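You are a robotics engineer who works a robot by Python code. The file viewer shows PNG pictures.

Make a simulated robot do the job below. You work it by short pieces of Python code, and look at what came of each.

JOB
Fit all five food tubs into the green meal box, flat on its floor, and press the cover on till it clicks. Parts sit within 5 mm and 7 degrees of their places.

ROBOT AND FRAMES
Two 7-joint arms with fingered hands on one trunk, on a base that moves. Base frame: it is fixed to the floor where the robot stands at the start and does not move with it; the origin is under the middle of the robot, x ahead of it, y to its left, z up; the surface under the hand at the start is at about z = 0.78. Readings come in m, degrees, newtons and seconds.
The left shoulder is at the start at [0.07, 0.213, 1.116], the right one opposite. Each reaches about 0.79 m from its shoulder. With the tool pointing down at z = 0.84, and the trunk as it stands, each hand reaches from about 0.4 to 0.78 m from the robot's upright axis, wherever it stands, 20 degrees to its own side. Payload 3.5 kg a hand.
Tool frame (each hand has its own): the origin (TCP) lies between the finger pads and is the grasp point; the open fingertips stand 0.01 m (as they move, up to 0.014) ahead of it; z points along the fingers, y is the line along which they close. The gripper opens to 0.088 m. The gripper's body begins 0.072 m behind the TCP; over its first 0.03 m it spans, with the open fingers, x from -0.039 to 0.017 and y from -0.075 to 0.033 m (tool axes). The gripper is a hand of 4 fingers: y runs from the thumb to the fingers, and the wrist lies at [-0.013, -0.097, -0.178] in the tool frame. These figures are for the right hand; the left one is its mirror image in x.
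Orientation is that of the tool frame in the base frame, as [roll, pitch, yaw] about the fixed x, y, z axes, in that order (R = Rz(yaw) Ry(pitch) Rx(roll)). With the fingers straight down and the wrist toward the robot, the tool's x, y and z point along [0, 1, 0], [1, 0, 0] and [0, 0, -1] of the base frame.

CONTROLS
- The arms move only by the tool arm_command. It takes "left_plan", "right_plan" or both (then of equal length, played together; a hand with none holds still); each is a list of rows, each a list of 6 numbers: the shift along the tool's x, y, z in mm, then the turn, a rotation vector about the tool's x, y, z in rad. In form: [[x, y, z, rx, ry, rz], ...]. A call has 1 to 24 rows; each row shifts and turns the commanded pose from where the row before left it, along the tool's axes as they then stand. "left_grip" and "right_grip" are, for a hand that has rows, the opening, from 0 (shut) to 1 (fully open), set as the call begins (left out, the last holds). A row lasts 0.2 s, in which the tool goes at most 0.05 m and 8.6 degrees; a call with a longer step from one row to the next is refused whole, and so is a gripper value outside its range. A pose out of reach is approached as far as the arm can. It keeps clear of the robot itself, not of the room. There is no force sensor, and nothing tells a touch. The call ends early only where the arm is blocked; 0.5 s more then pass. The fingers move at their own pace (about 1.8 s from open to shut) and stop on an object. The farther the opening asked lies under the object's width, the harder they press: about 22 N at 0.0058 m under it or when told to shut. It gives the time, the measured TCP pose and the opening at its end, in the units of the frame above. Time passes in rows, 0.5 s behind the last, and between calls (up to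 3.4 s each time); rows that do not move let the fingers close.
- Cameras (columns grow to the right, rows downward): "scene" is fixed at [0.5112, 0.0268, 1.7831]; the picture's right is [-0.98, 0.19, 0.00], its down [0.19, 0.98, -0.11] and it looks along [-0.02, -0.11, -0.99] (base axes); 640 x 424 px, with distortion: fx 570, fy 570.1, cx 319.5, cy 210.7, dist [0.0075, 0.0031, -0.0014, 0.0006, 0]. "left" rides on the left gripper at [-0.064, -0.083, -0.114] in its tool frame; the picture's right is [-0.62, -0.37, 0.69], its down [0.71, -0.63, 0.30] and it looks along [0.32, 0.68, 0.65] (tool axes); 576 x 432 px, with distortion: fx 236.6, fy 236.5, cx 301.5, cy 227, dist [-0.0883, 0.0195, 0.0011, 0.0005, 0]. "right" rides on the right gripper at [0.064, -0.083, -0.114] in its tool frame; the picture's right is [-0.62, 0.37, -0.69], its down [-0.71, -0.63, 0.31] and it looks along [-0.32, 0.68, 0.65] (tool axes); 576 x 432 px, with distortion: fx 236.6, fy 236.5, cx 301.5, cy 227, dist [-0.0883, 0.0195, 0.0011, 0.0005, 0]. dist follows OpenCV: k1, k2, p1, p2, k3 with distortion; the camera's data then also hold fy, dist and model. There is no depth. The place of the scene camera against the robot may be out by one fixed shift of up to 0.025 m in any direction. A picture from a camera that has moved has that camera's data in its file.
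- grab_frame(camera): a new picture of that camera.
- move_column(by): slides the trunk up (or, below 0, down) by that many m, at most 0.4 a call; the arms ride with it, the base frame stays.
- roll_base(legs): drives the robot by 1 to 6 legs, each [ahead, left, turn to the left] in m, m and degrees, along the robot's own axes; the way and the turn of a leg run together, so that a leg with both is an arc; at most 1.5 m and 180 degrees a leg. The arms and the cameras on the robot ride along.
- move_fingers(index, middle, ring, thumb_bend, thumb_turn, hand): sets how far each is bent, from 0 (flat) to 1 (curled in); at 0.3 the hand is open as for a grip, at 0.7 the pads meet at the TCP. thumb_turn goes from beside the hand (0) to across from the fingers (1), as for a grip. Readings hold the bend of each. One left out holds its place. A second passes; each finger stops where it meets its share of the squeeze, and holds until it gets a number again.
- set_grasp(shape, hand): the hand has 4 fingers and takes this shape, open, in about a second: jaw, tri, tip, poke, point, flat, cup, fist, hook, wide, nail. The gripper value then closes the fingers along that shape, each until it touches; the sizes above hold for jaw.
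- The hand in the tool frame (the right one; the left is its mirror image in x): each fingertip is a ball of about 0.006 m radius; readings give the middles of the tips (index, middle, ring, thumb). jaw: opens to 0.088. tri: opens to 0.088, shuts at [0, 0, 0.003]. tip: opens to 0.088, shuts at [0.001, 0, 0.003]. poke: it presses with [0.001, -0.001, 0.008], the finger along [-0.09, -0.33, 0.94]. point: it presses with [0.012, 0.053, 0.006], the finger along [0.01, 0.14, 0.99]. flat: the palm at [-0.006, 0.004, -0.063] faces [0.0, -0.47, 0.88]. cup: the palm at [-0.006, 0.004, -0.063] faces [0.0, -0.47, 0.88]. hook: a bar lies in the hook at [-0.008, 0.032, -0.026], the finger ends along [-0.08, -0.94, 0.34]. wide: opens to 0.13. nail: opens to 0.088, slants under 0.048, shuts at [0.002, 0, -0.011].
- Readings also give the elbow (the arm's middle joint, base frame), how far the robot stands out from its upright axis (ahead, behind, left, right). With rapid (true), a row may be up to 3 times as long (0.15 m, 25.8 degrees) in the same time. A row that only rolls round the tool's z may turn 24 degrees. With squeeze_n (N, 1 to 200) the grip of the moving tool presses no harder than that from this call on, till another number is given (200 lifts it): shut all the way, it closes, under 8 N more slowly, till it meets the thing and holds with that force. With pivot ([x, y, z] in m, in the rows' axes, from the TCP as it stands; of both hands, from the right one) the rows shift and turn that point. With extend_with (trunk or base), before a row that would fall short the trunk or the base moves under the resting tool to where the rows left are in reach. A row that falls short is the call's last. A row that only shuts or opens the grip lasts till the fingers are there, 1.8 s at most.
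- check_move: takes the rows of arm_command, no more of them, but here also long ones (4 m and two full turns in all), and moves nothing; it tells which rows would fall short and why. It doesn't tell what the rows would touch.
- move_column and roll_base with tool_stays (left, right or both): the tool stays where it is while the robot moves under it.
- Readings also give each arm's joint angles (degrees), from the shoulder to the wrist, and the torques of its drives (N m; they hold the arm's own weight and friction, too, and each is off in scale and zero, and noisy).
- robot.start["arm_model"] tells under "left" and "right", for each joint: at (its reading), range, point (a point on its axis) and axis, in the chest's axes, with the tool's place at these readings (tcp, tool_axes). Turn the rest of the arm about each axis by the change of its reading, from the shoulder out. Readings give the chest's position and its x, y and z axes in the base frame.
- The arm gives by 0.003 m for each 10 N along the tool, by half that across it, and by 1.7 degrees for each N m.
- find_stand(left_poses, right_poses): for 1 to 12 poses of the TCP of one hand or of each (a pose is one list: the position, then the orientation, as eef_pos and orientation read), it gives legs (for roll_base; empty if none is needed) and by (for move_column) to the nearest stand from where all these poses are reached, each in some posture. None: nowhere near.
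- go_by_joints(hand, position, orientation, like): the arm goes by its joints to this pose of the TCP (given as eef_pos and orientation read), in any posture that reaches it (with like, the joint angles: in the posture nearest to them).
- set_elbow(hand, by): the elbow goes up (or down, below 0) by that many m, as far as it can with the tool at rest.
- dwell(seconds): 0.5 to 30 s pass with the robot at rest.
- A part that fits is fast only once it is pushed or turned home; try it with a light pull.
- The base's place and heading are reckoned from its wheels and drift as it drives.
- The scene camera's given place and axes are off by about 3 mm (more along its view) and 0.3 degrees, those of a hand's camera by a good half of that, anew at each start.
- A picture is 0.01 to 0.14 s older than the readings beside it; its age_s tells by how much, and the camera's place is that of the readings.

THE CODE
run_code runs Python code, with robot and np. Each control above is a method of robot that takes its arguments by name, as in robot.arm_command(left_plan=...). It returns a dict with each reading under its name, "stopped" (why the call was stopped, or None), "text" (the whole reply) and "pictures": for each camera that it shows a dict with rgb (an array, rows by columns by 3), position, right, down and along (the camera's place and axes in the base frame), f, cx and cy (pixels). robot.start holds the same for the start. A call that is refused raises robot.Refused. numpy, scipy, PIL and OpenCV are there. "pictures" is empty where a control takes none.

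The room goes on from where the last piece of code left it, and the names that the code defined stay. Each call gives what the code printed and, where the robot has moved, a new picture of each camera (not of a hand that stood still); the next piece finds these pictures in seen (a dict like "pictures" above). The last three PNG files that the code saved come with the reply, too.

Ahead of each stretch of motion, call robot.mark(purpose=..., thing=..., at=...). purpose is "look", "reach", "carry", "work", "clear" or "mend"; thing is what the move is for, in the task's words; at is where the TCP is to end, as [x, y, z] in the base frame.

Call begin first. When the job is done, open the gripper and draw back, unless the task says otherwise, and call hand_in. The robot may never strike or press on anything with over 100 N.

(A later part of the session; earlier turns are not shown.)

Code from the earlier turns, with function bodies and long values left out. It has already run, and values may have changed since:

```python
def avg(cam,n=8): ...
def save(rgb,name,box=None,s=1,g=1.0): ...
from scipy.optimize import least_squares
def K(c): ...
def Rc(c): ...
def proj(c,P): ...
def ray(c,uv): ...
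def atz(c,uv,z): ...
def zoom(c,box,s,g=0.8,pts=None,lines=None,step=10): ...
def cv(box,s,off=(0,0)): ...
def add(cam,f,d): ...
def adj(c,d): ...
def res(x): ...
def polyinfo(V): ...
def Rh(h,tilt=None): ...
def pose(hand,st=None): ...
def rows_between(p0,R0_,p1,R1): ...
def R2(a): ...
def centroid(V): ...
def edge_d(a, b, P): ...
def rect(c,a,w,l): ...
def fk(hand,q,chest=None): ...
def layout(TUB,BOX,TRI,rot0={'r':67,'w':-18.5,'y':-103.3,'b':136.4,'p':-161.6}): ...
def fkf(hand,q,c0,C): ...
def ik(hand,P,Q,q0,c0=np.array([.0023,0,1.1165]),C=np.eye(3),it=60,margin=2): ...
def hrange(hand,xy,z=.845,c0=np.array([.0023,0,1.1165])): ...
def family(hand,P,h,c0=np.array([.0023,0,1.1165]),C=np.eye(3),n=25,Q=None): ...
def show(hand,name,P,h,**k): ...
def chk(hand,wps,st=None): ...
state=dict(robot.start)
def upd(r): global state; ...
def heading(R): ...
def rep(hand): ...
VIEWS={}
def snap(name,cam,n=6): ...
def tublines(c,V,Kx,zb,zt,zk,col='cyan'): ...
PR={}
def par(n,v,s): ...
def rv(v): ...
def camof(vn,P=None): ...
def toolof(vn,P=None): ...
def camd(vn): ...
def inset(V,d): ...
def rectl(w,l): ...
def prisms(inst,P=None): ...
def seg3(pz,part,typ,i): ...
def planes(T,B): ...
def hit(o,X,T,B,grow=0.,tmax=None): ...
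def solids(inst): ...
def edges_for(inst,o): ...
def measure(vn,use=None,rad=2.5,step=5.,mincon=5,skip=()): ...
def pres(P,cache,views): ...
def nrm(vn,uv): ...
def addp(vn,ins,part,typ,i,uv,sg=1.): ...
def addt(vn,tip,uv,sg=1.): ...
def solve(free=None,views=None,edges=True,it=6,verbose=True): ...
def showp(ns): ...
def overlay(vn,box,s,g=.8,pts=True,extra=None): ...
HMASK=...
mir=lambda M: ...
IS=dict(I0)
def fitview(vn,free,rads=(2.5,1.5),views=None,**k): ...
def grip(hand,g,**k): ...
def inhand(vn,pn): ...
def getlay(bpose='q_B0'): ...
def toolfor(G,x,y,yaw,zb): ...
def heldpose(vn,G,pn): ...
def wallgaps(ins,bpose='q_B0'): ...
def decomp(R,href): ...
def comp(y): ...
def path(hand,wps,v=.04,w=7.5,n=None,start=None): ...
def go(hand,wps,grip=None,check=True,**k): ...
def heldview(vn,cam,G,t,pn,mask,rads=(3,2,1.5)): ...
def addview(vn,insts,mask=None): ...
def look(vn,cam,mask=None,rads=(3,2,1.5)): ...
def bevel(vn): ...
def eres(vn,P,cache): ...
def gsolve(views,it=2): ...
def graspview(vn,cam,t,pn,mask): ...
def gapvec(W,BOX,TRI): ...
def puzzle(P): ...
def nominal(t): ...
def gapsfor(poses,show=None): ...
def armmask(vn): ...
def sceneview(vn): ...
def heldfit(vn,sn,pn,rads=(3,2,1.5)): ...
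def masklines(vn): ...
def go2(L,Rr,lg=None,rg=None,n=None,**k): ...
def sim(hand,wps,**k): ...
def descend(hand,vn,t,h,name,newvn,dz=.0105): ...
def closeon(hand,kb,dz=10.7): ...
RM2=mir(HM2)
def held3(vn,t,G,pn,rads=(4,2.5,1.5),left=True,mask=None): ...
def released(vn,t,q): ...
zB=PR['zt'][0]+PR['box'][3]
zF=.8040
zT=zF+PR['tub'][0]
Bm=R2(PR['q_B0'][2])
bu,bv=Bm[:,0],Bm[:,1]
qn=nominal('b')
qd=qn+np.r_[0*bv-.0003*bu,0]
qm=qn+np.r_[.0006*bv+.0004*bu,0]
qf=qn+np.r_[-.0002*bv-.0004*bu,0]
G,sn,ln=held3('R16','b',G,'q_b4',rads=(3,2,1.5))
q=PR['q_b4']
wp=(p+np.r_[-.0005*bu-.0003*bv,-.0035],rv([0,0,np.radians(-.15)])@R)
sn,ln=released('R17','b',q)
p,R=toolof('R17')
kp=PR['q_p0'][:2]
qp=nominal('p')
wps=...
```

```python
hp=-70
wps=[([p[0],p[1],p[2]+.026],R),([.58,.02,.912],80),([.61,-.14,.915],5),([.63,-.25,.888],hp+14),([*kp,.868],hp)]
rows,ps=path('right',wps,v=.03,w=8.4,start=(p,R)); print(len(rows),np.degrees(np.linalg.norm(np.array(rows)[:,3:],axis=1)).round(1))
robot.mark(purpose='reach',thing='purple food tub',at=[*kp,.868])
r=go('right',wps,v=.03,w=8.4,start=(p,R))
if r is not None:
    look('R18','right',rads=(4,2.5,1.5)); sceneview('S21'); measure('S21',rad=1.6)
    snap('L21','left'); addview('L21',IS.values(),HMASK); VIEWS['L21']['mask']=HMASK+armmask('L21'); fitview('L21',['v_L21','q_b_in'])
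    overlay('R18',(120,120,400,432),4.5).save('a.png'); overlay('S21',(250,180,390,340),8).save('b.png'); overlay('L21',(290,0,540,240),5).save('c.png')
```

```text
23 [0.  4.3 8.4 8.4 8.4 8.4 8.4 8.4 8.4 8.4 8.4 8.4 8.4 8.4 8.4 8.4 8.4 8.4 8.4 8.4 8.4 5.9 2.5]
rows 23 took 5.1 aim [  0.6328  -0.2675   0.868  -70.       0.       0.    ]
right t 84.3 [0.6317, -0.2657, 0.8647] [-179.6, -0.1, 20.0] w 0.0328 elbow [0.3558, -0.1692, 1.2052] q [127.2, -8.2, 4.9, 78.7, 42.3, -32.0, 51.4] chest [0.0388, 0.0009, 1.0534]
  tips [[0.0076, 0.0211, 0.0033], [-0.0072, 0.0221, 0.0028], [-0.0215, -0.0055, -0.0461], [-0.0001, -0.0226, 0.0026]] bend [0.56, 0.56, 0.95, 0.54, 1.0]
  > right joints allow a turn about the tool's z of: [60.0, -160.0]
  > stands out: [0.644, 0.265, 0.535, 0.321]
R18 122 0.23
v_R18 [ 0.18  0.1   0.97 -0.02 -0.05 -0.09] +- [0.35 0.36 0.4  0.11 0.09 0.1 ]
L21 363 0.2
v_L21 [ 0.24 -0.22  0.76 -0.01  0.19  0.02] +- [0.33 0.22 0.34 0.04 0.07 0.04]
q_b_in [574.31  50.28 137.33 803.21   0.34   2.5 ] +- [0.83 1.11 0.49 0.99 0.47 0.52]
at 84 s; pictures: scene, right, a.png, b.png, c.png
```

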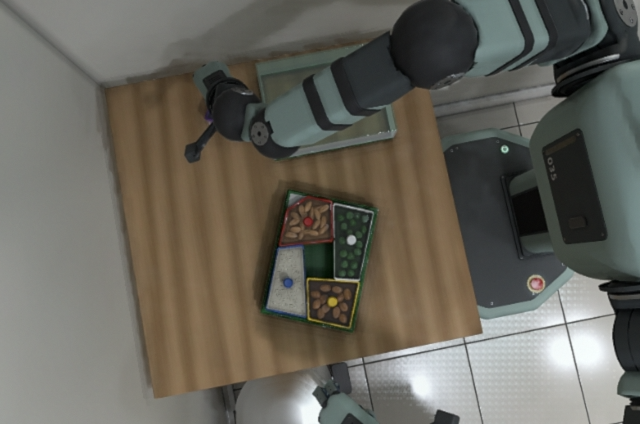

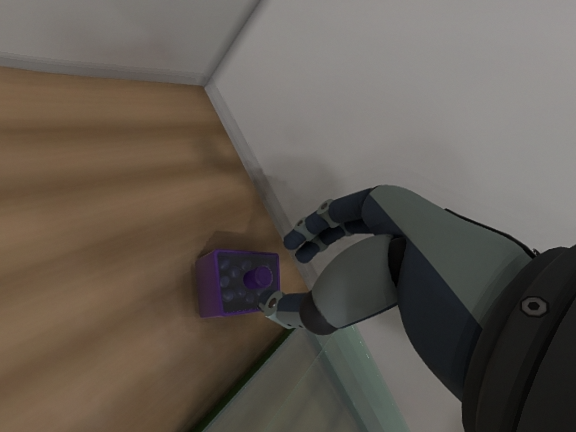

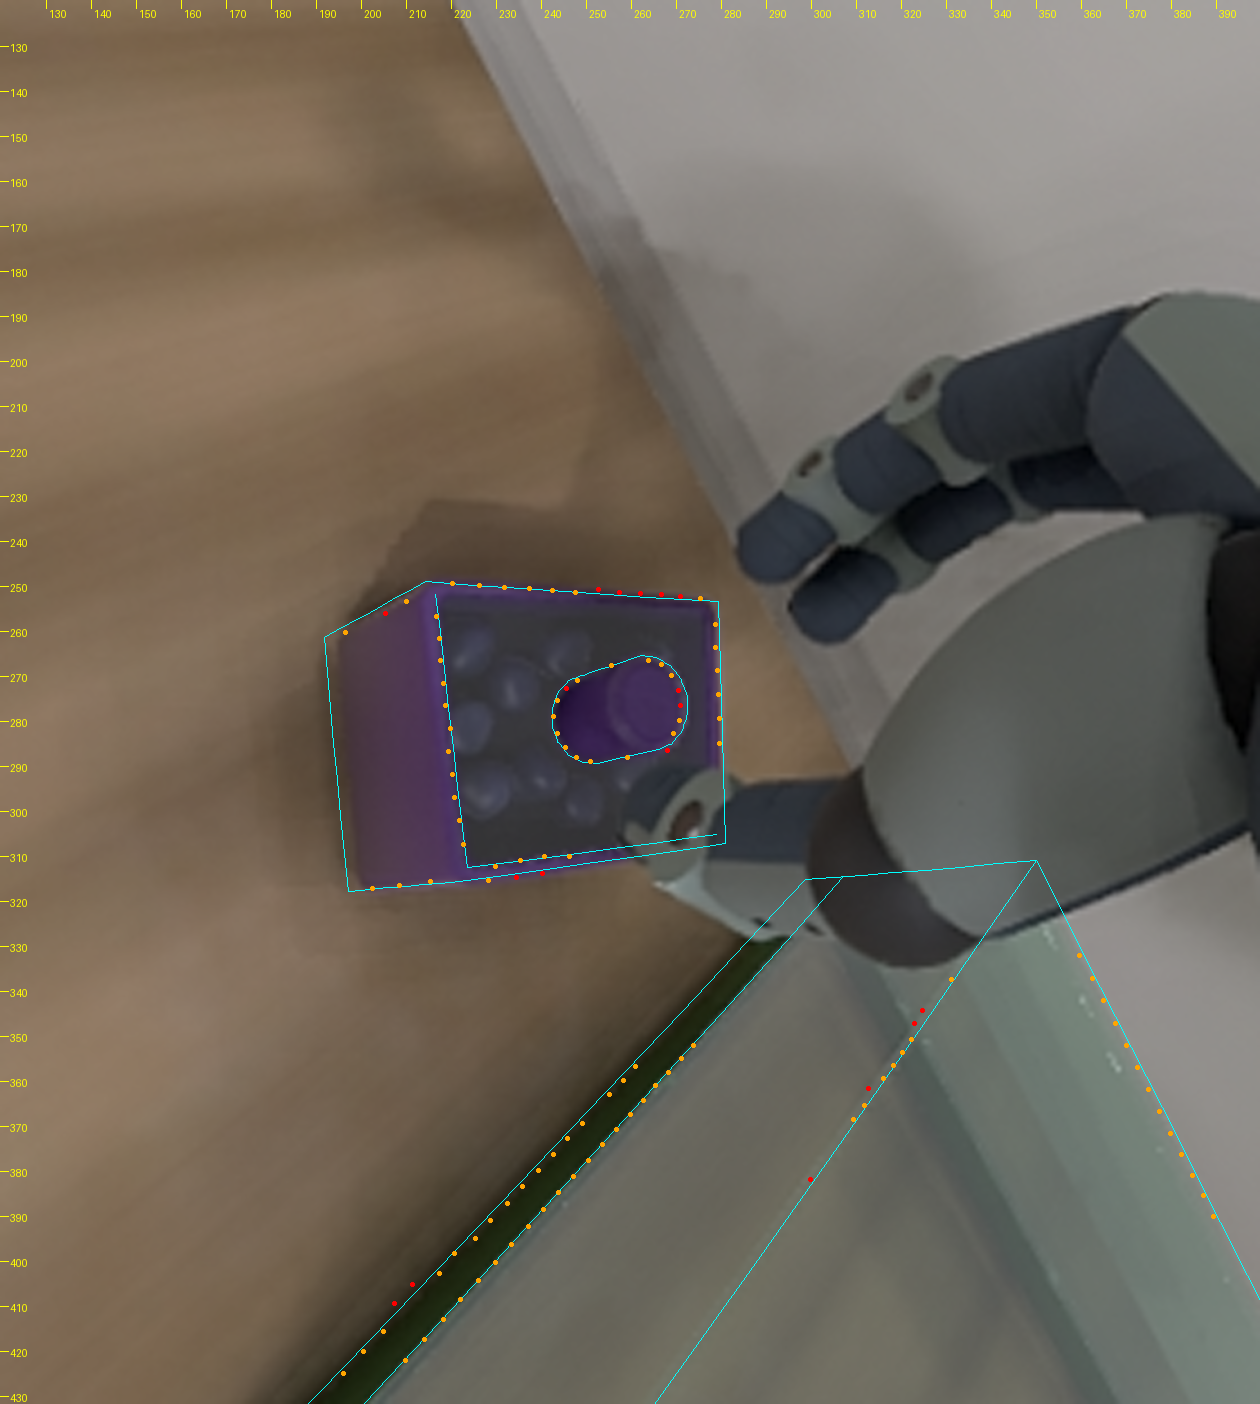

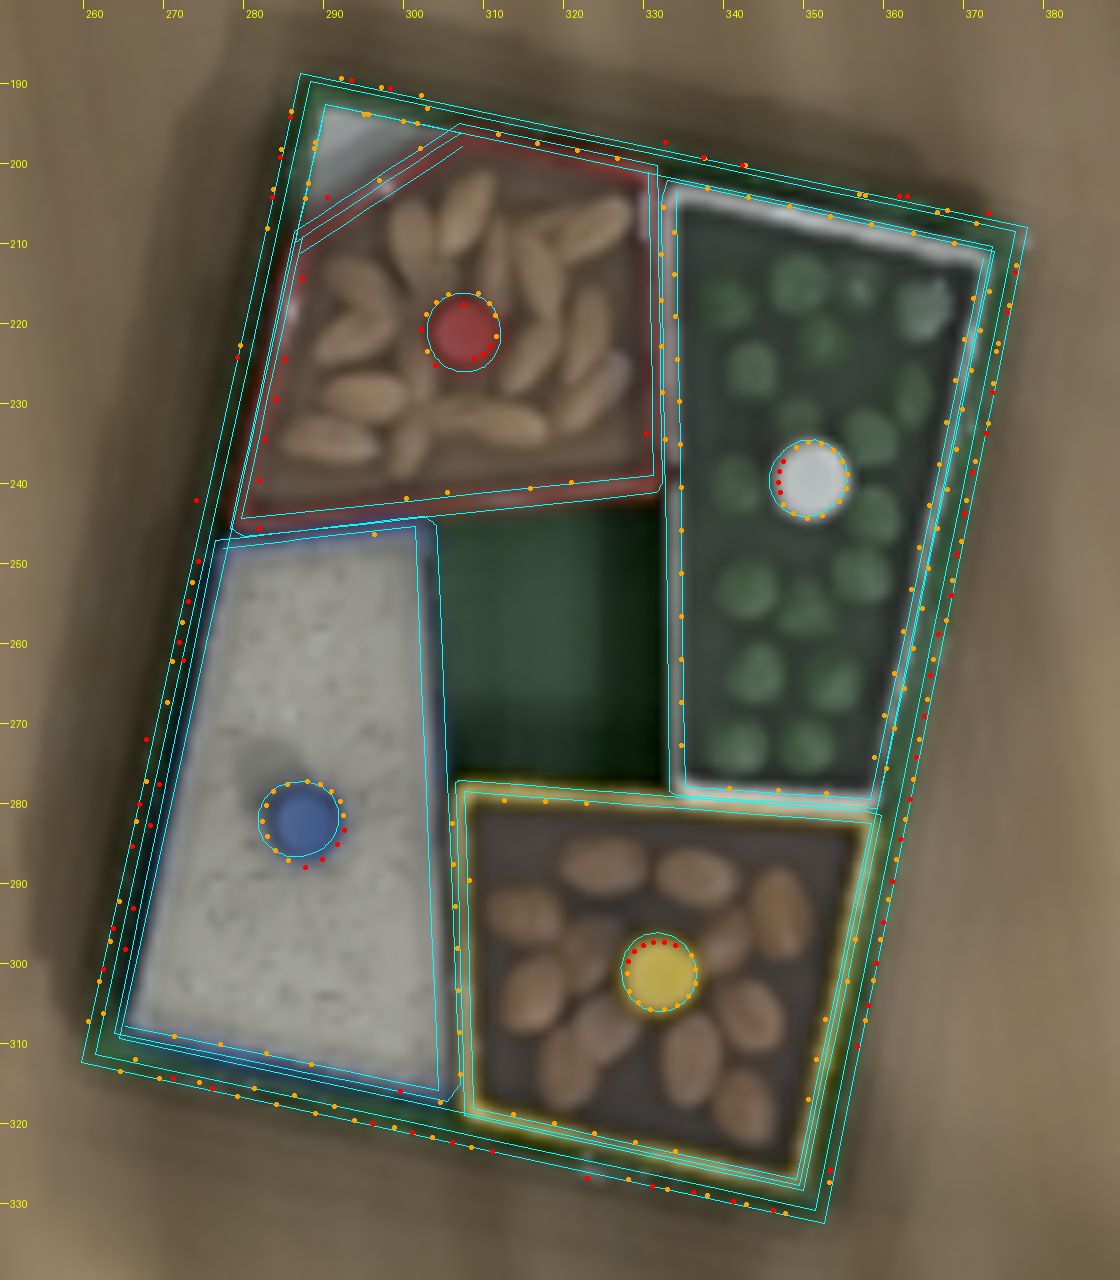

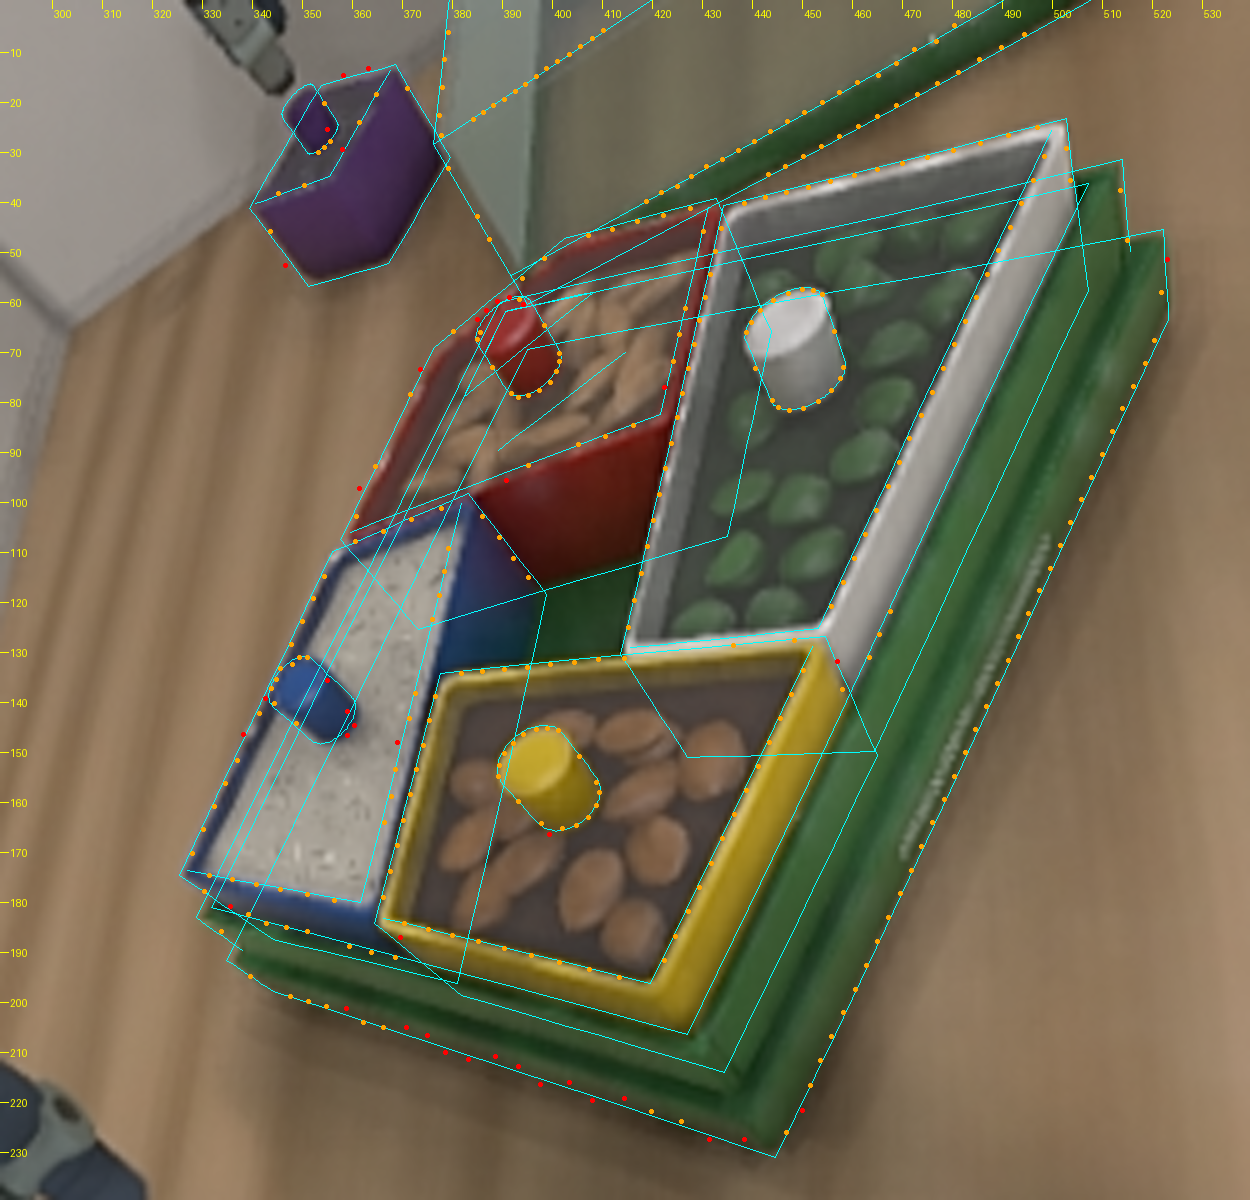

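```python
kb=descend('right','R18','p',hp,'purple food tub','R19')
overlay('R19',(160,170,400,400),5).save('a.png')
if np.abs(kb[:2]).max()<4 and abs(kb[2]-10.7)<3:
    closeon('right',kb)
    G=graspview('R20','right','p','q_p1',RM2)
    overlay('R20',(160,170,400,400),5).save('b.png')
KEY=['S1','R0','L0','L1','L2','L6','L10','L11','R3','L15','L18','R4','R7','R8','R10','R11','R14','LL15','R15','R17','L21','S21','R18','R19']
gsolve(KEY,1)
for v in KEY[19:]: measure(v,rad=1.8)
gsolve(KEY,1)
showp(['zt','tub','q_B0','box','q_w_in','q_y_in','q_r_in','q_b_in','q_p0','q_C0','cov']); print(PR['Vlay'][15:]*1000); gapsfor({},'')
for t in 'rwybp':
    L,a,ang,A=polyinfo(PR['V'+t].reshape(-1,2)*1000); print(t,L.round(1),ang.round(1))
```

```text
[ 0.63236135 -0.2670068   0.86660658] [np.float64(0.6326738665394548), np.float64(-0.2672652594041444), np.float64(0.8341252558589811)]
rows 6 took 1.4 aim [  0.6327  -0.2673   0.8341 -70.       0.       0.    ]
right t 85.7 [0.6342, -0.2672, 0.8327] [179.9, 0.2, 20.1] w 0.0328 elbow [0.368, -0.169, 1.188] q [122.9, -8.4, 4.8, 77.9, 42.2, -29.1, 53.3] chest [0.0389, 0.0009, 1.0534]
  tips [[0.0076, 0.0211, 0.0033], [-0.0072, 0.0221, 0.0028], [-0.0215, -0.0055, -0.0461], [-0.0001, -0.0226, 0.0026]] bend [0.56, 0.56, 0.95, 0.54, 1.0]
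  > right joints allow a turn about the tool's z of: [60.0, -160.0]
  > stands out: [0.645, 0.265, 0.535, 0.321]
R19 102 0.21
v_R19 [-1.1   0.41  0.62  0.02  0.09 -0.02] +- [0.31 0.34 0.31 0.12 0.1  0.12]
[ 0.63288699 -0.26711741  0.83436014] knob base in tool [-0.2  0.4 10.7]
right t 88.3 [0.634, -0.267, 0.8326] [179.9, 0.2, 20.1] w 0.0069 elbow [0.3675, -0.168, 1.1878] q [122.9, -8.4, 4.9, 77.9, 42.2, -29.1, 53.3] chest [0.0389, 0.001, 1.0534]
  tips [[0.007, 0.0074, 0.0036], [-0.0069, 0.0071, 0.0031], [-0.021, -0.005, -0.0541], [0.0003, -0.0118, 0.0018]] bend [0.68, 0.7, 1.0, 0.64, 1.0]
R20 119 0.3
v_R20 [-1.57 -0.01 -0.25  0.02  0.1  -0.03] +- [0.53 0.9  0.46 0.12 0.11 0.12]
q_p1 [ 633.24 -264.87   -2.55  781.8     0.49   -1.34] +- [0.61 1.12 0.52 0.52 0.7  0.57]
tool [ 0.6322 -0.2673  0.8333] [179.97   0.28  20.08] knob base in tool [ 0.8 -1.9  8.1] axis in tool (deg) [-1.71  0.03] yaw-heading 67.38
{'S1': (571, 0.3), 'R0': (495, 0.22), 'L0': (402, 0.19), 'L1': (466, 0.16), 'L2': (349, 0.14), 'L6': (218, 0.12), 'L10': (231, 0.26), 'L11': (202, 0.34), 'R3': (568, 0.28), 'L15': (537, 0.17), 'L18': (514, 0.33), 'R4': (157, 0.27), 'R7': (389, 0.24), 'R8': (376, 0.32), 'R10': (319, 0.28), 'R11': (138, 0.32), 'R14': (319, 0.27), 'LL15': (398, 0.21), 'R15': (324, 0.24), 'R17': (335, 0.19), 'L21': (363, 0.21), 'S21': (330, 0.37), 'R18': (122, 0.2), 'R19': (102, 0.19)}
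{'S1': (571, 0.3), 'R0': (495, 0.21), 'L0': (402, 0.19), 'L1': (466, 0.17), 'L2': (349, 0.14), 'L6': (218, 0.13), 'L10': (231, 0.26), 'L11': (202, 0.33), 'R3': (568, 0.28), 'L15': (537, 0.18), 'L18': (514, 0.33), 'R4': (157, 0.28), 'R7': (389, 0.25), 'R8': (376, 0.32), 'R10': (319, 0.28), 'R11': (138, 0.32), 'R14': (319, 0.25), 'LL15': (398, 0.21), 'R15': (324, 0.23), 'R17': (360, 0.21), 'L21': (366, 0.22), 'S21': (333, 0.37), 'R18': (123, 0.2), 'R19': (102, 0.23)}
zt [779.84] +- [0.49]
tub [43.47 16.44  7.5   1.79 -0.33 -1.06] +- [0.23 0.1  0.03 0.05 0.12 0.18]
q_B0 [517.29  24.11 156.77] +- [0.24 0.22 0.06]
box [144.18 199.74   4.17  48.08  25.04  25.25   4.25  29.21  30.12  48.09] +- [0.17 0.22 0.08 0.2  0.36 0.31 0.08 0.21 0.26 0.22]
q_w_in [461.35   2.15 -18.99 803.12  -0.3    0.32] +- [0.28 0.25 0.12 0.5  0.1  0.14]
q_y_in [ 510.53   94.11 -104.83  803.63   -0.16    0.5 ] +- [0.29 0.29 0.24 0.5  0.12 0.14]
q_r_in [525.1  -40.59  67.99 804.05  -0.28  -0.6 ] +- [0.3  0.27 0.22 0.5  0.17 0.2 ]
q_b_in [573.99  50.55 137.77 802.95   0.35   1.52] +- [0.48 0.44 0.21 0.56 0.38 0.49]
q_p0 [ 632.73 -267.53   -0.  ] +- [0.36 0.36 0.  ]
q_C0 [ 453.79 -244.18   89.79] +- [0.31 0.3  0.07]
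cov [160.03 216.43  67.49  12.98  12.56  68.49  23.85] +- [0.24 0.27 0.19 0.19 0.21 0.22 0.18]
[1.5670976  1.75235867]
   {'r-w3': [0.6, 0.5], 'r-w0': [0.6, 0.4], 'r-tri': [0.1, 0.3], 'w-w0': [2.7, 3.1], 'w-w1': [0.9, 1.2], 'y-w1': [-0.1, 0.3], 'y-w2': [1.0, 1.3], 'b-w2': [3.9, 2.3], 'b-w3': [2.7, 0.4], 'r-w': [2.5, 2.5], 'w-y': [1.4, 1.0], 'y-b': [1.0, 2.5], 'b-r': [2.5, 1.9], 'p-w': [1.9, 1.3], 'p-r': [3.2, 3.4], 'p-b': [1.2, 2.3], 'p-y': [2.5, 2.4]}
r [62.8 40.8 41.8 65.6 89.5] [ 71.7 135.5 134.6 102.7  95.4]
w [ 69.4 117.2  41.1 126.7] [76.8 90.1 98.4 94.7]
y [77.2 70.2 67.2 87.5] [ 82.   90.1 104.   83.8]
b [ 69.2 102.2  43.  118.8] [ 76.3  90.  107.9  85.8]
p [45.4 51.  45.5 59.1] [84.3 95.9 94.4 85.4]
at 88 s; pictures: scene, right, a.png, b.png
```

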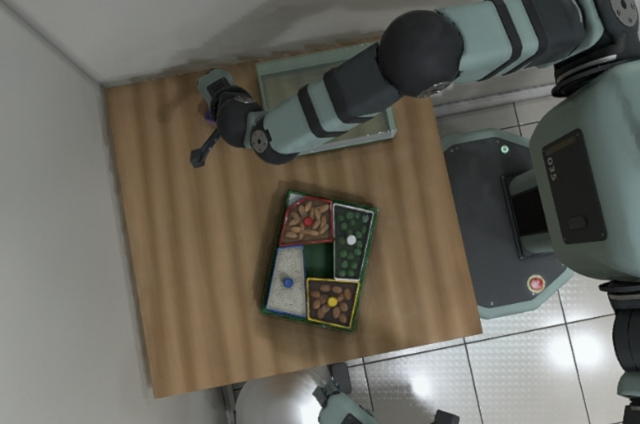

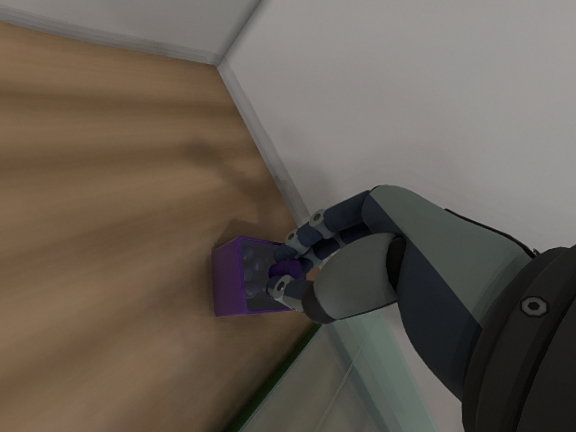

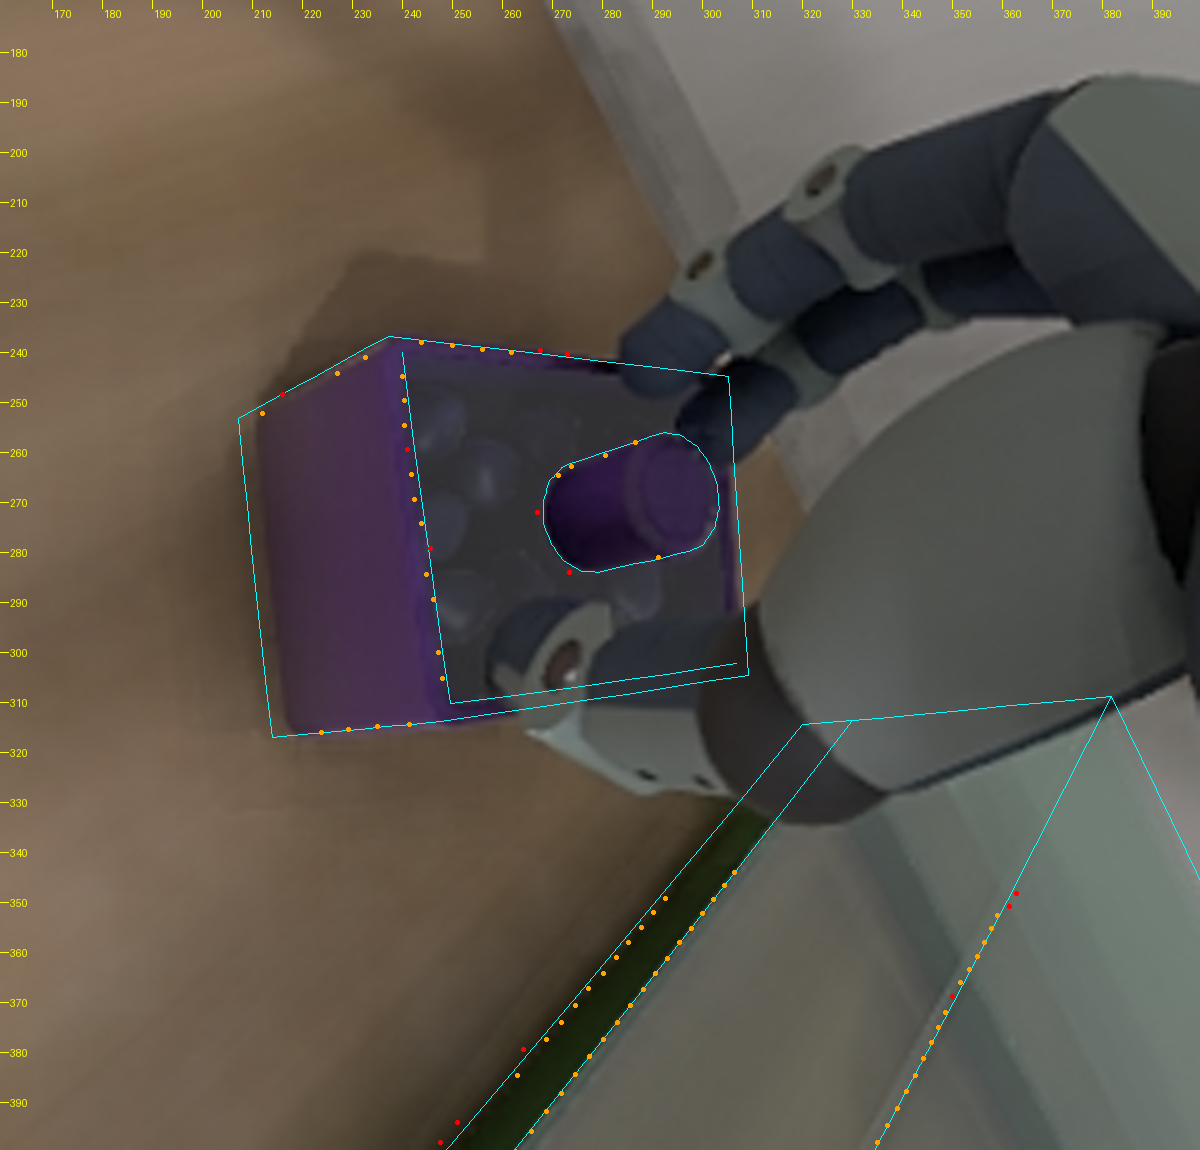

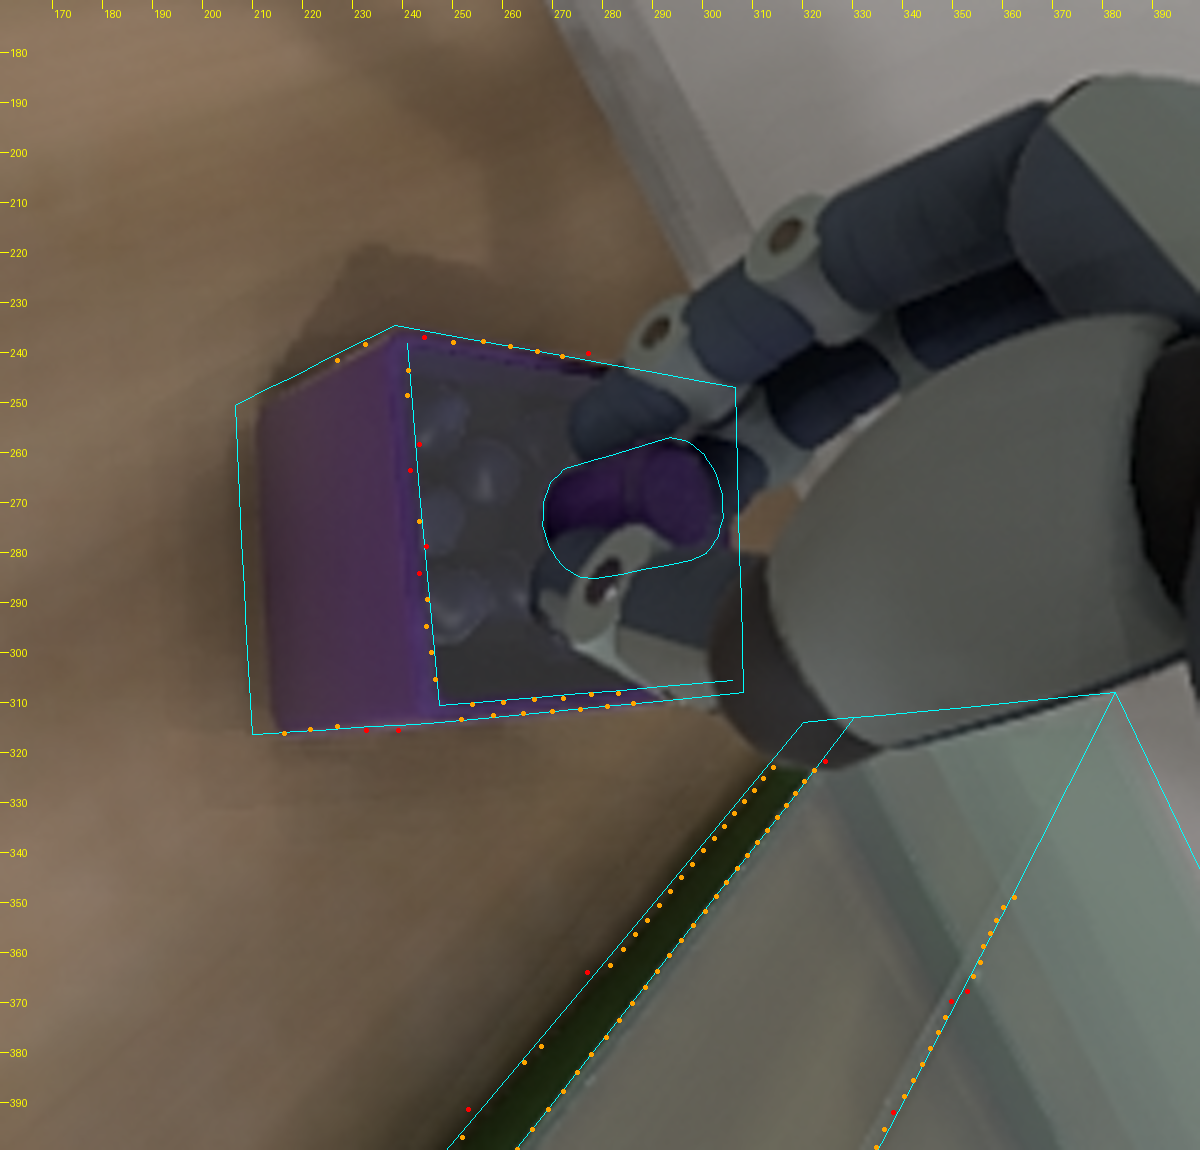

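```python
p,R=toolof('R20'); qn=nominal('p'); print(qn)
wps=[([p[0],p[1],.858],hp+1),([.628,-.25,.908],hp+20),([.58,-.12,.93],hp+98),([qn[0]+.004,qn[1]-.01,.926],hp+176)]
rows,ps=path('right',wps,v=.027,w=8.3,start=(p,R)); print(len(rows),ps[:5].round(3))
robot.mark(purpose='carry',thing='purple food tub',at=[qn[0],qn[1],.857])
r=go('right',wps,v=.027,w=8.3,start=(p,R))
if r is not None:
    G,sn,ln=held3('R21','p',G,'q_p2',rads=(5,3,2,1.5))
    overlay('R21',(30,130,380,432),4.2).save('a.png'); overlay(ln,(290,0,510,240),5).save('c.png')
```

```text
[   0.51769353    0.02500725 -161.15806856]
24 [[  0.632  -0.267   0.847 -69.62   -0.039   0.079]
 [  0.632  -0.266   0.873 -66.368   0.      0.   ]
 [  0.63   -0.258   0.896 -58.349   0.      0.   ]
 [  0.628  -0.25    0.908 -50.13    0.      0.   ]
 [  0.625  -0.24    0.913 -41.914   0.      0.   ]]
rows 24 took 5.1 aim [  0.5217   0.015    0.926  106.       0.       0.    ]
right t 93.4 [0.5226, 0.0164, 0.9248] [179.9, 0.2, -163.9] w 0.0064 elbow [0.337, -0.2051, 1.2394] q [133.1, -0.1, 18.5, 81.6, -37.2, -48.4, -63.9] chest [0.0389, 0.0013, 1.0534]
  tips [[0.0071, 0.0075, 0.0041], [-0.0069, 0.0071, 0.0031], [-0.0211, -0.004, -0.0551], [0.0003, -0.0118, 0.0018]] bend [0.68, 0.7, 1.0, 0.64, 1.0]
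  > right joints allow a turn about the tool's z of: [90.0, -40.0]
  > stands out: [0.581, 0.265, 0.536, 0.268]
[('R21', 361, np.float64(0.36)), ('S19', 2, np.float64(0.82)), ('LL19', 318, np.float64(0.2))]
v_R21 [-0.34 -0.29 -1.83  0.18 -0.04 -0.07] +- [0.29 0.25 0.17 0.07 0.08 0.04]
q_p2 [522.74  12.09 171.32 871.86  -2.72  -0.48] +- [0.21 0.27 0.39 0.18 0.32 0.3 ]
v_LL19 [-0.2  -0.23  0.52 -0.03  0.12  0.03] +- [0.36 0.23 0.34 0.05 0.07 0.05]
tool [0.522  0.0148 0.9251] [ 179.74    0.38 -163.98] knob base in tool [-0.1 -0.7  9.8] axis in tool (deg) [-0.68  3.  ] yaw-heading 65.3
 bottom z [870.1 871.8 873.5 872. ]
   {'p-w': [-1.9, 24.9], 'p-r': [-15.9, 5.3], 'p-b': [-14.5, 10.1], 'p-y': [5.1, 25.9]}
at 93 s; pictures: scene, right, a.png, c.png
```

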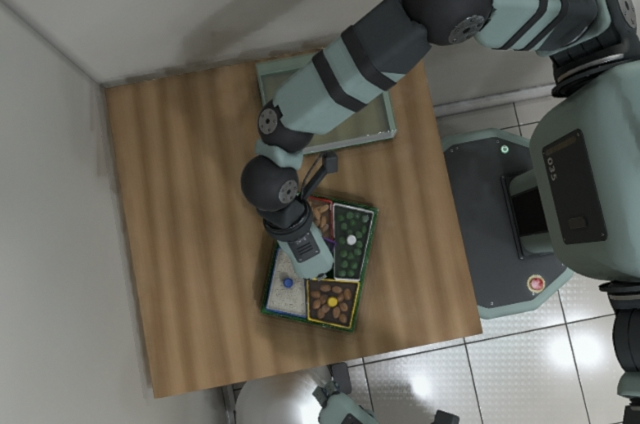

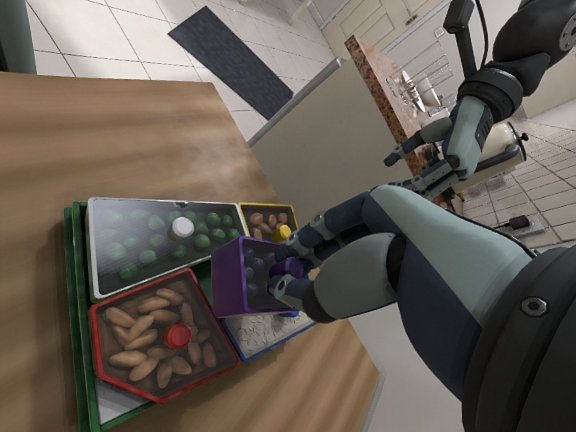

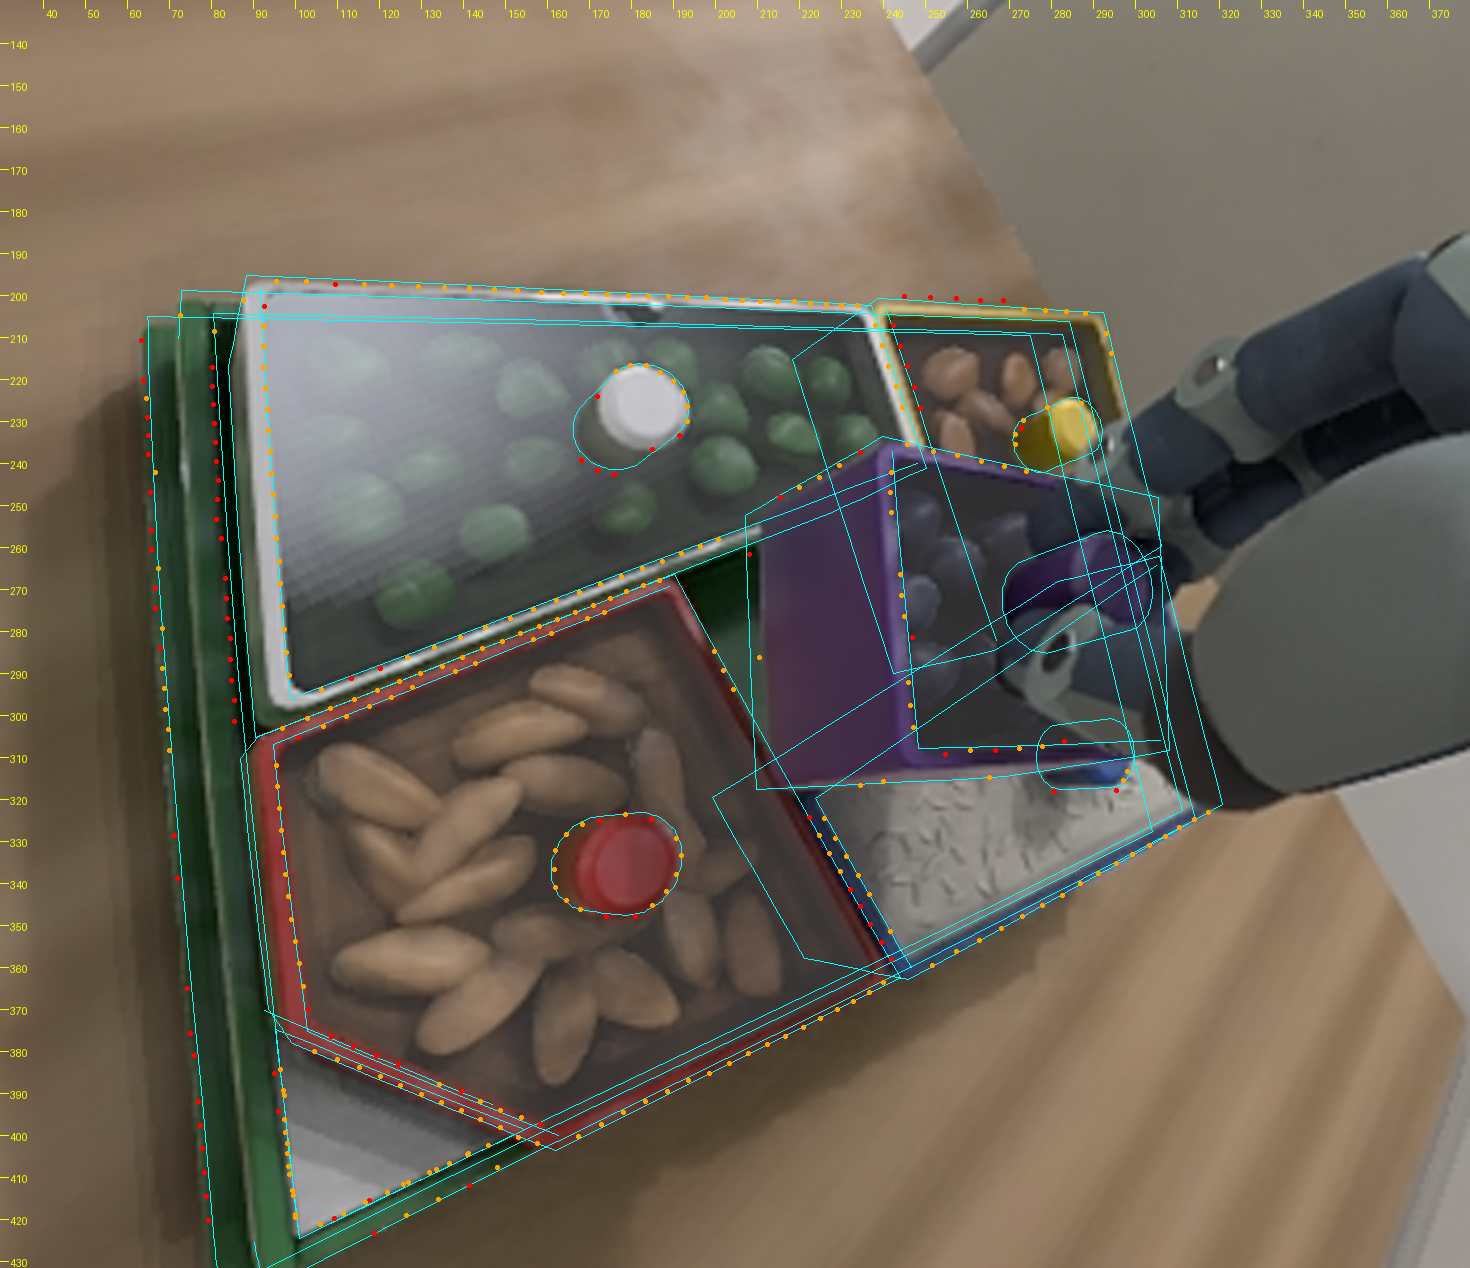

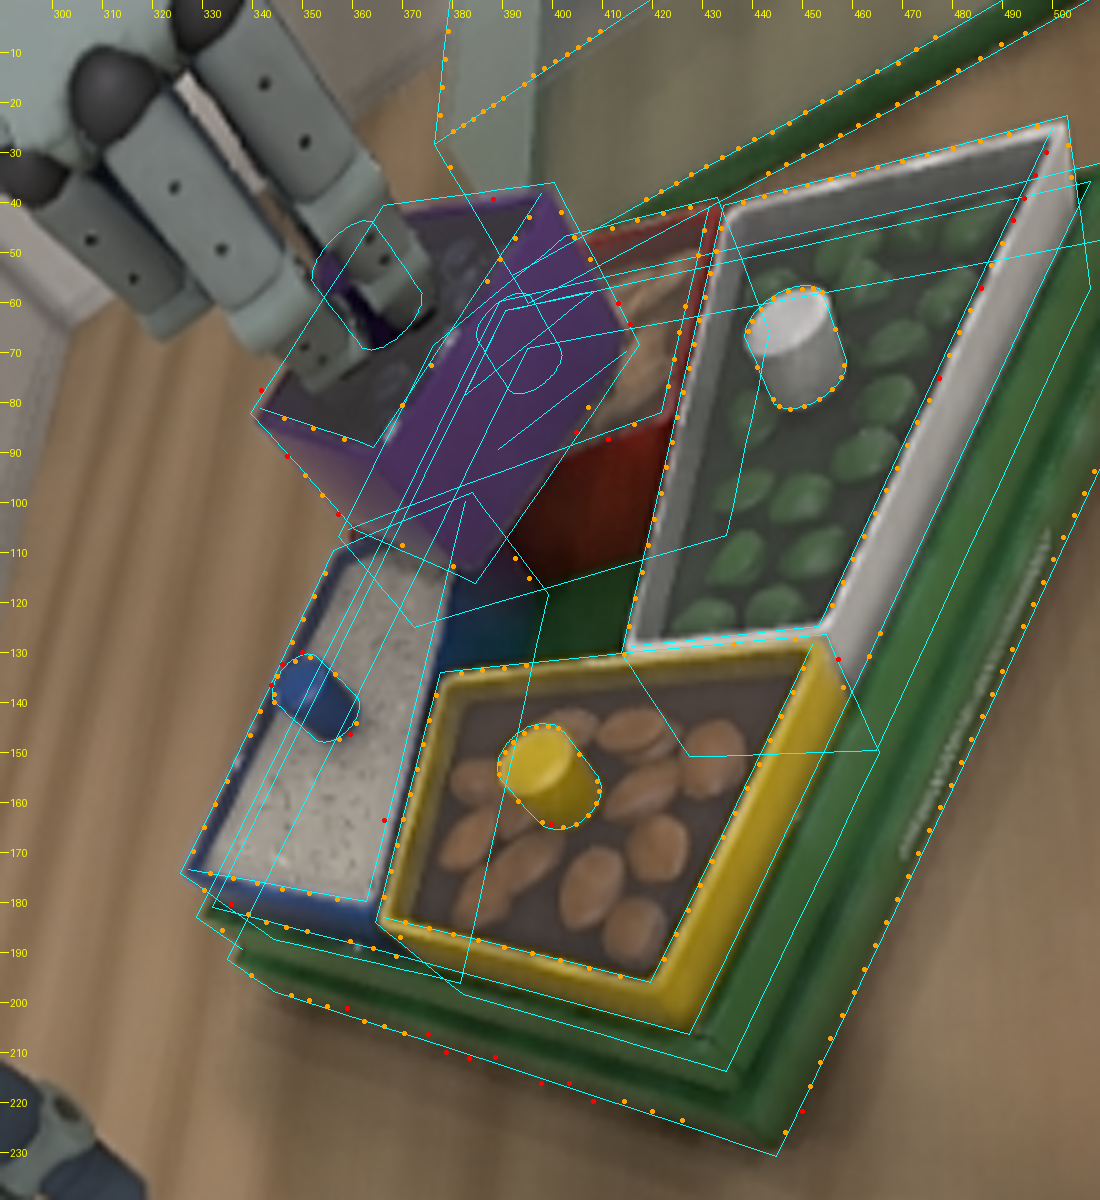

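```python
def centre_p():
    def fn(x):
        d=gapsfor({'p':x[:3]}); return np.concatenate([d[k] for k in('p-w','p-r','p-b','p-y')])-np.repeat([x[3],x[4],x[3],x[4]],2)
    return least_squares(fn,np.r_[nominal('p'),2,2],x_scale=[.001,.001,1,1,1]).x[:3]
qd=centre_p(); print(qd); gapsfor({'p':qd},'p')
wps=[toolfor(G,qd[0],qd[1]-.001,qd[2]-3,zT+.014),toolfor(G,*qd,zT+.004)]
go('right',wps,v=.008,w=6,start=toolof('R21'))
G,sn,ln=held3('R22','p',G,'q_p3',rads=(3,2,1.5))
overlay('R22',(30,130,380,432),4.2).save('a.png'); overlay(ln,(290,0,510,240),5).save('c.png')
```

```text
[   0.51771414    0.02458223 -161.00275294]
   {'p-w': [2.0, 1.3], 'p-r': [2.8, 2.9], 'p-b': [1.1, 2.2], 'p-y': [3.0, 2.7]}
rows 7 took 1.9 aim [  0.5174   0.0246   0.9047 133.6957   2.6353   1.5888]
right t 95.3 [0.5169, 0.0265, 0.9041] [176.9, 0.2, -136.2] w 0.0064 elbow [0.3784, -0.194, 1.1684] q [117.8, -1.3, 26.0, 61.9, -46.4, -71.7, -73.5] chest [0.0389, 0.0012, 1.0534]
  tips [[0.0068, 0.0081, 0.003], [-0.0069, 0.0071, 0.0031], [-0.0211, -0.004, -0.0551], [0.0002, -0.011, 0.0012]] bend [0.68, 0.7, 1.0, 0.64, 1.0]
  > right joints allow a turn about the tool's z of: [120.0, -10.0]
  > stands out: [0.624, 0.265, 0.535, 0.271]
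[('R22', 423, np.float64(0.51)), ('LL20', 315, np.float64(0.19))]
v_R22 [ 0.4  -0.39 -0.66  0.14  0.1  -0.13] +- [0.24 0.23 0.16 0.07 0.08 0.03]
q_p3 [ 516.67   24.94 -161.05  851.17    0.24    0.54] +- [0.17 0.39 0.33 0.18 0.4  0.32]
v_LL20 [-0.07 -0.23  0.51 -0.03  0.15  0.04] +- [0.36 0.23 0.34 0.05 0.07 0.05]
tool [0.5167 0.0246 0.904 ] [ 176.94    0.3  -136.42] knob base in tool [-0.3 -0.7  9.3] axis in tool (deg) [-0.53  2.51] yaw-heading -294.65
 bottom z [851.5 851.  850.9 851.3]
   {'p-w': [0.9, 0.2], 'p-r': [3.0, 3.2], 'p-b': [2.2, 3.3], 'p-y': [2.9, 2.7]}
at 95 s; pictures: scene, right, a.png, c.png
```

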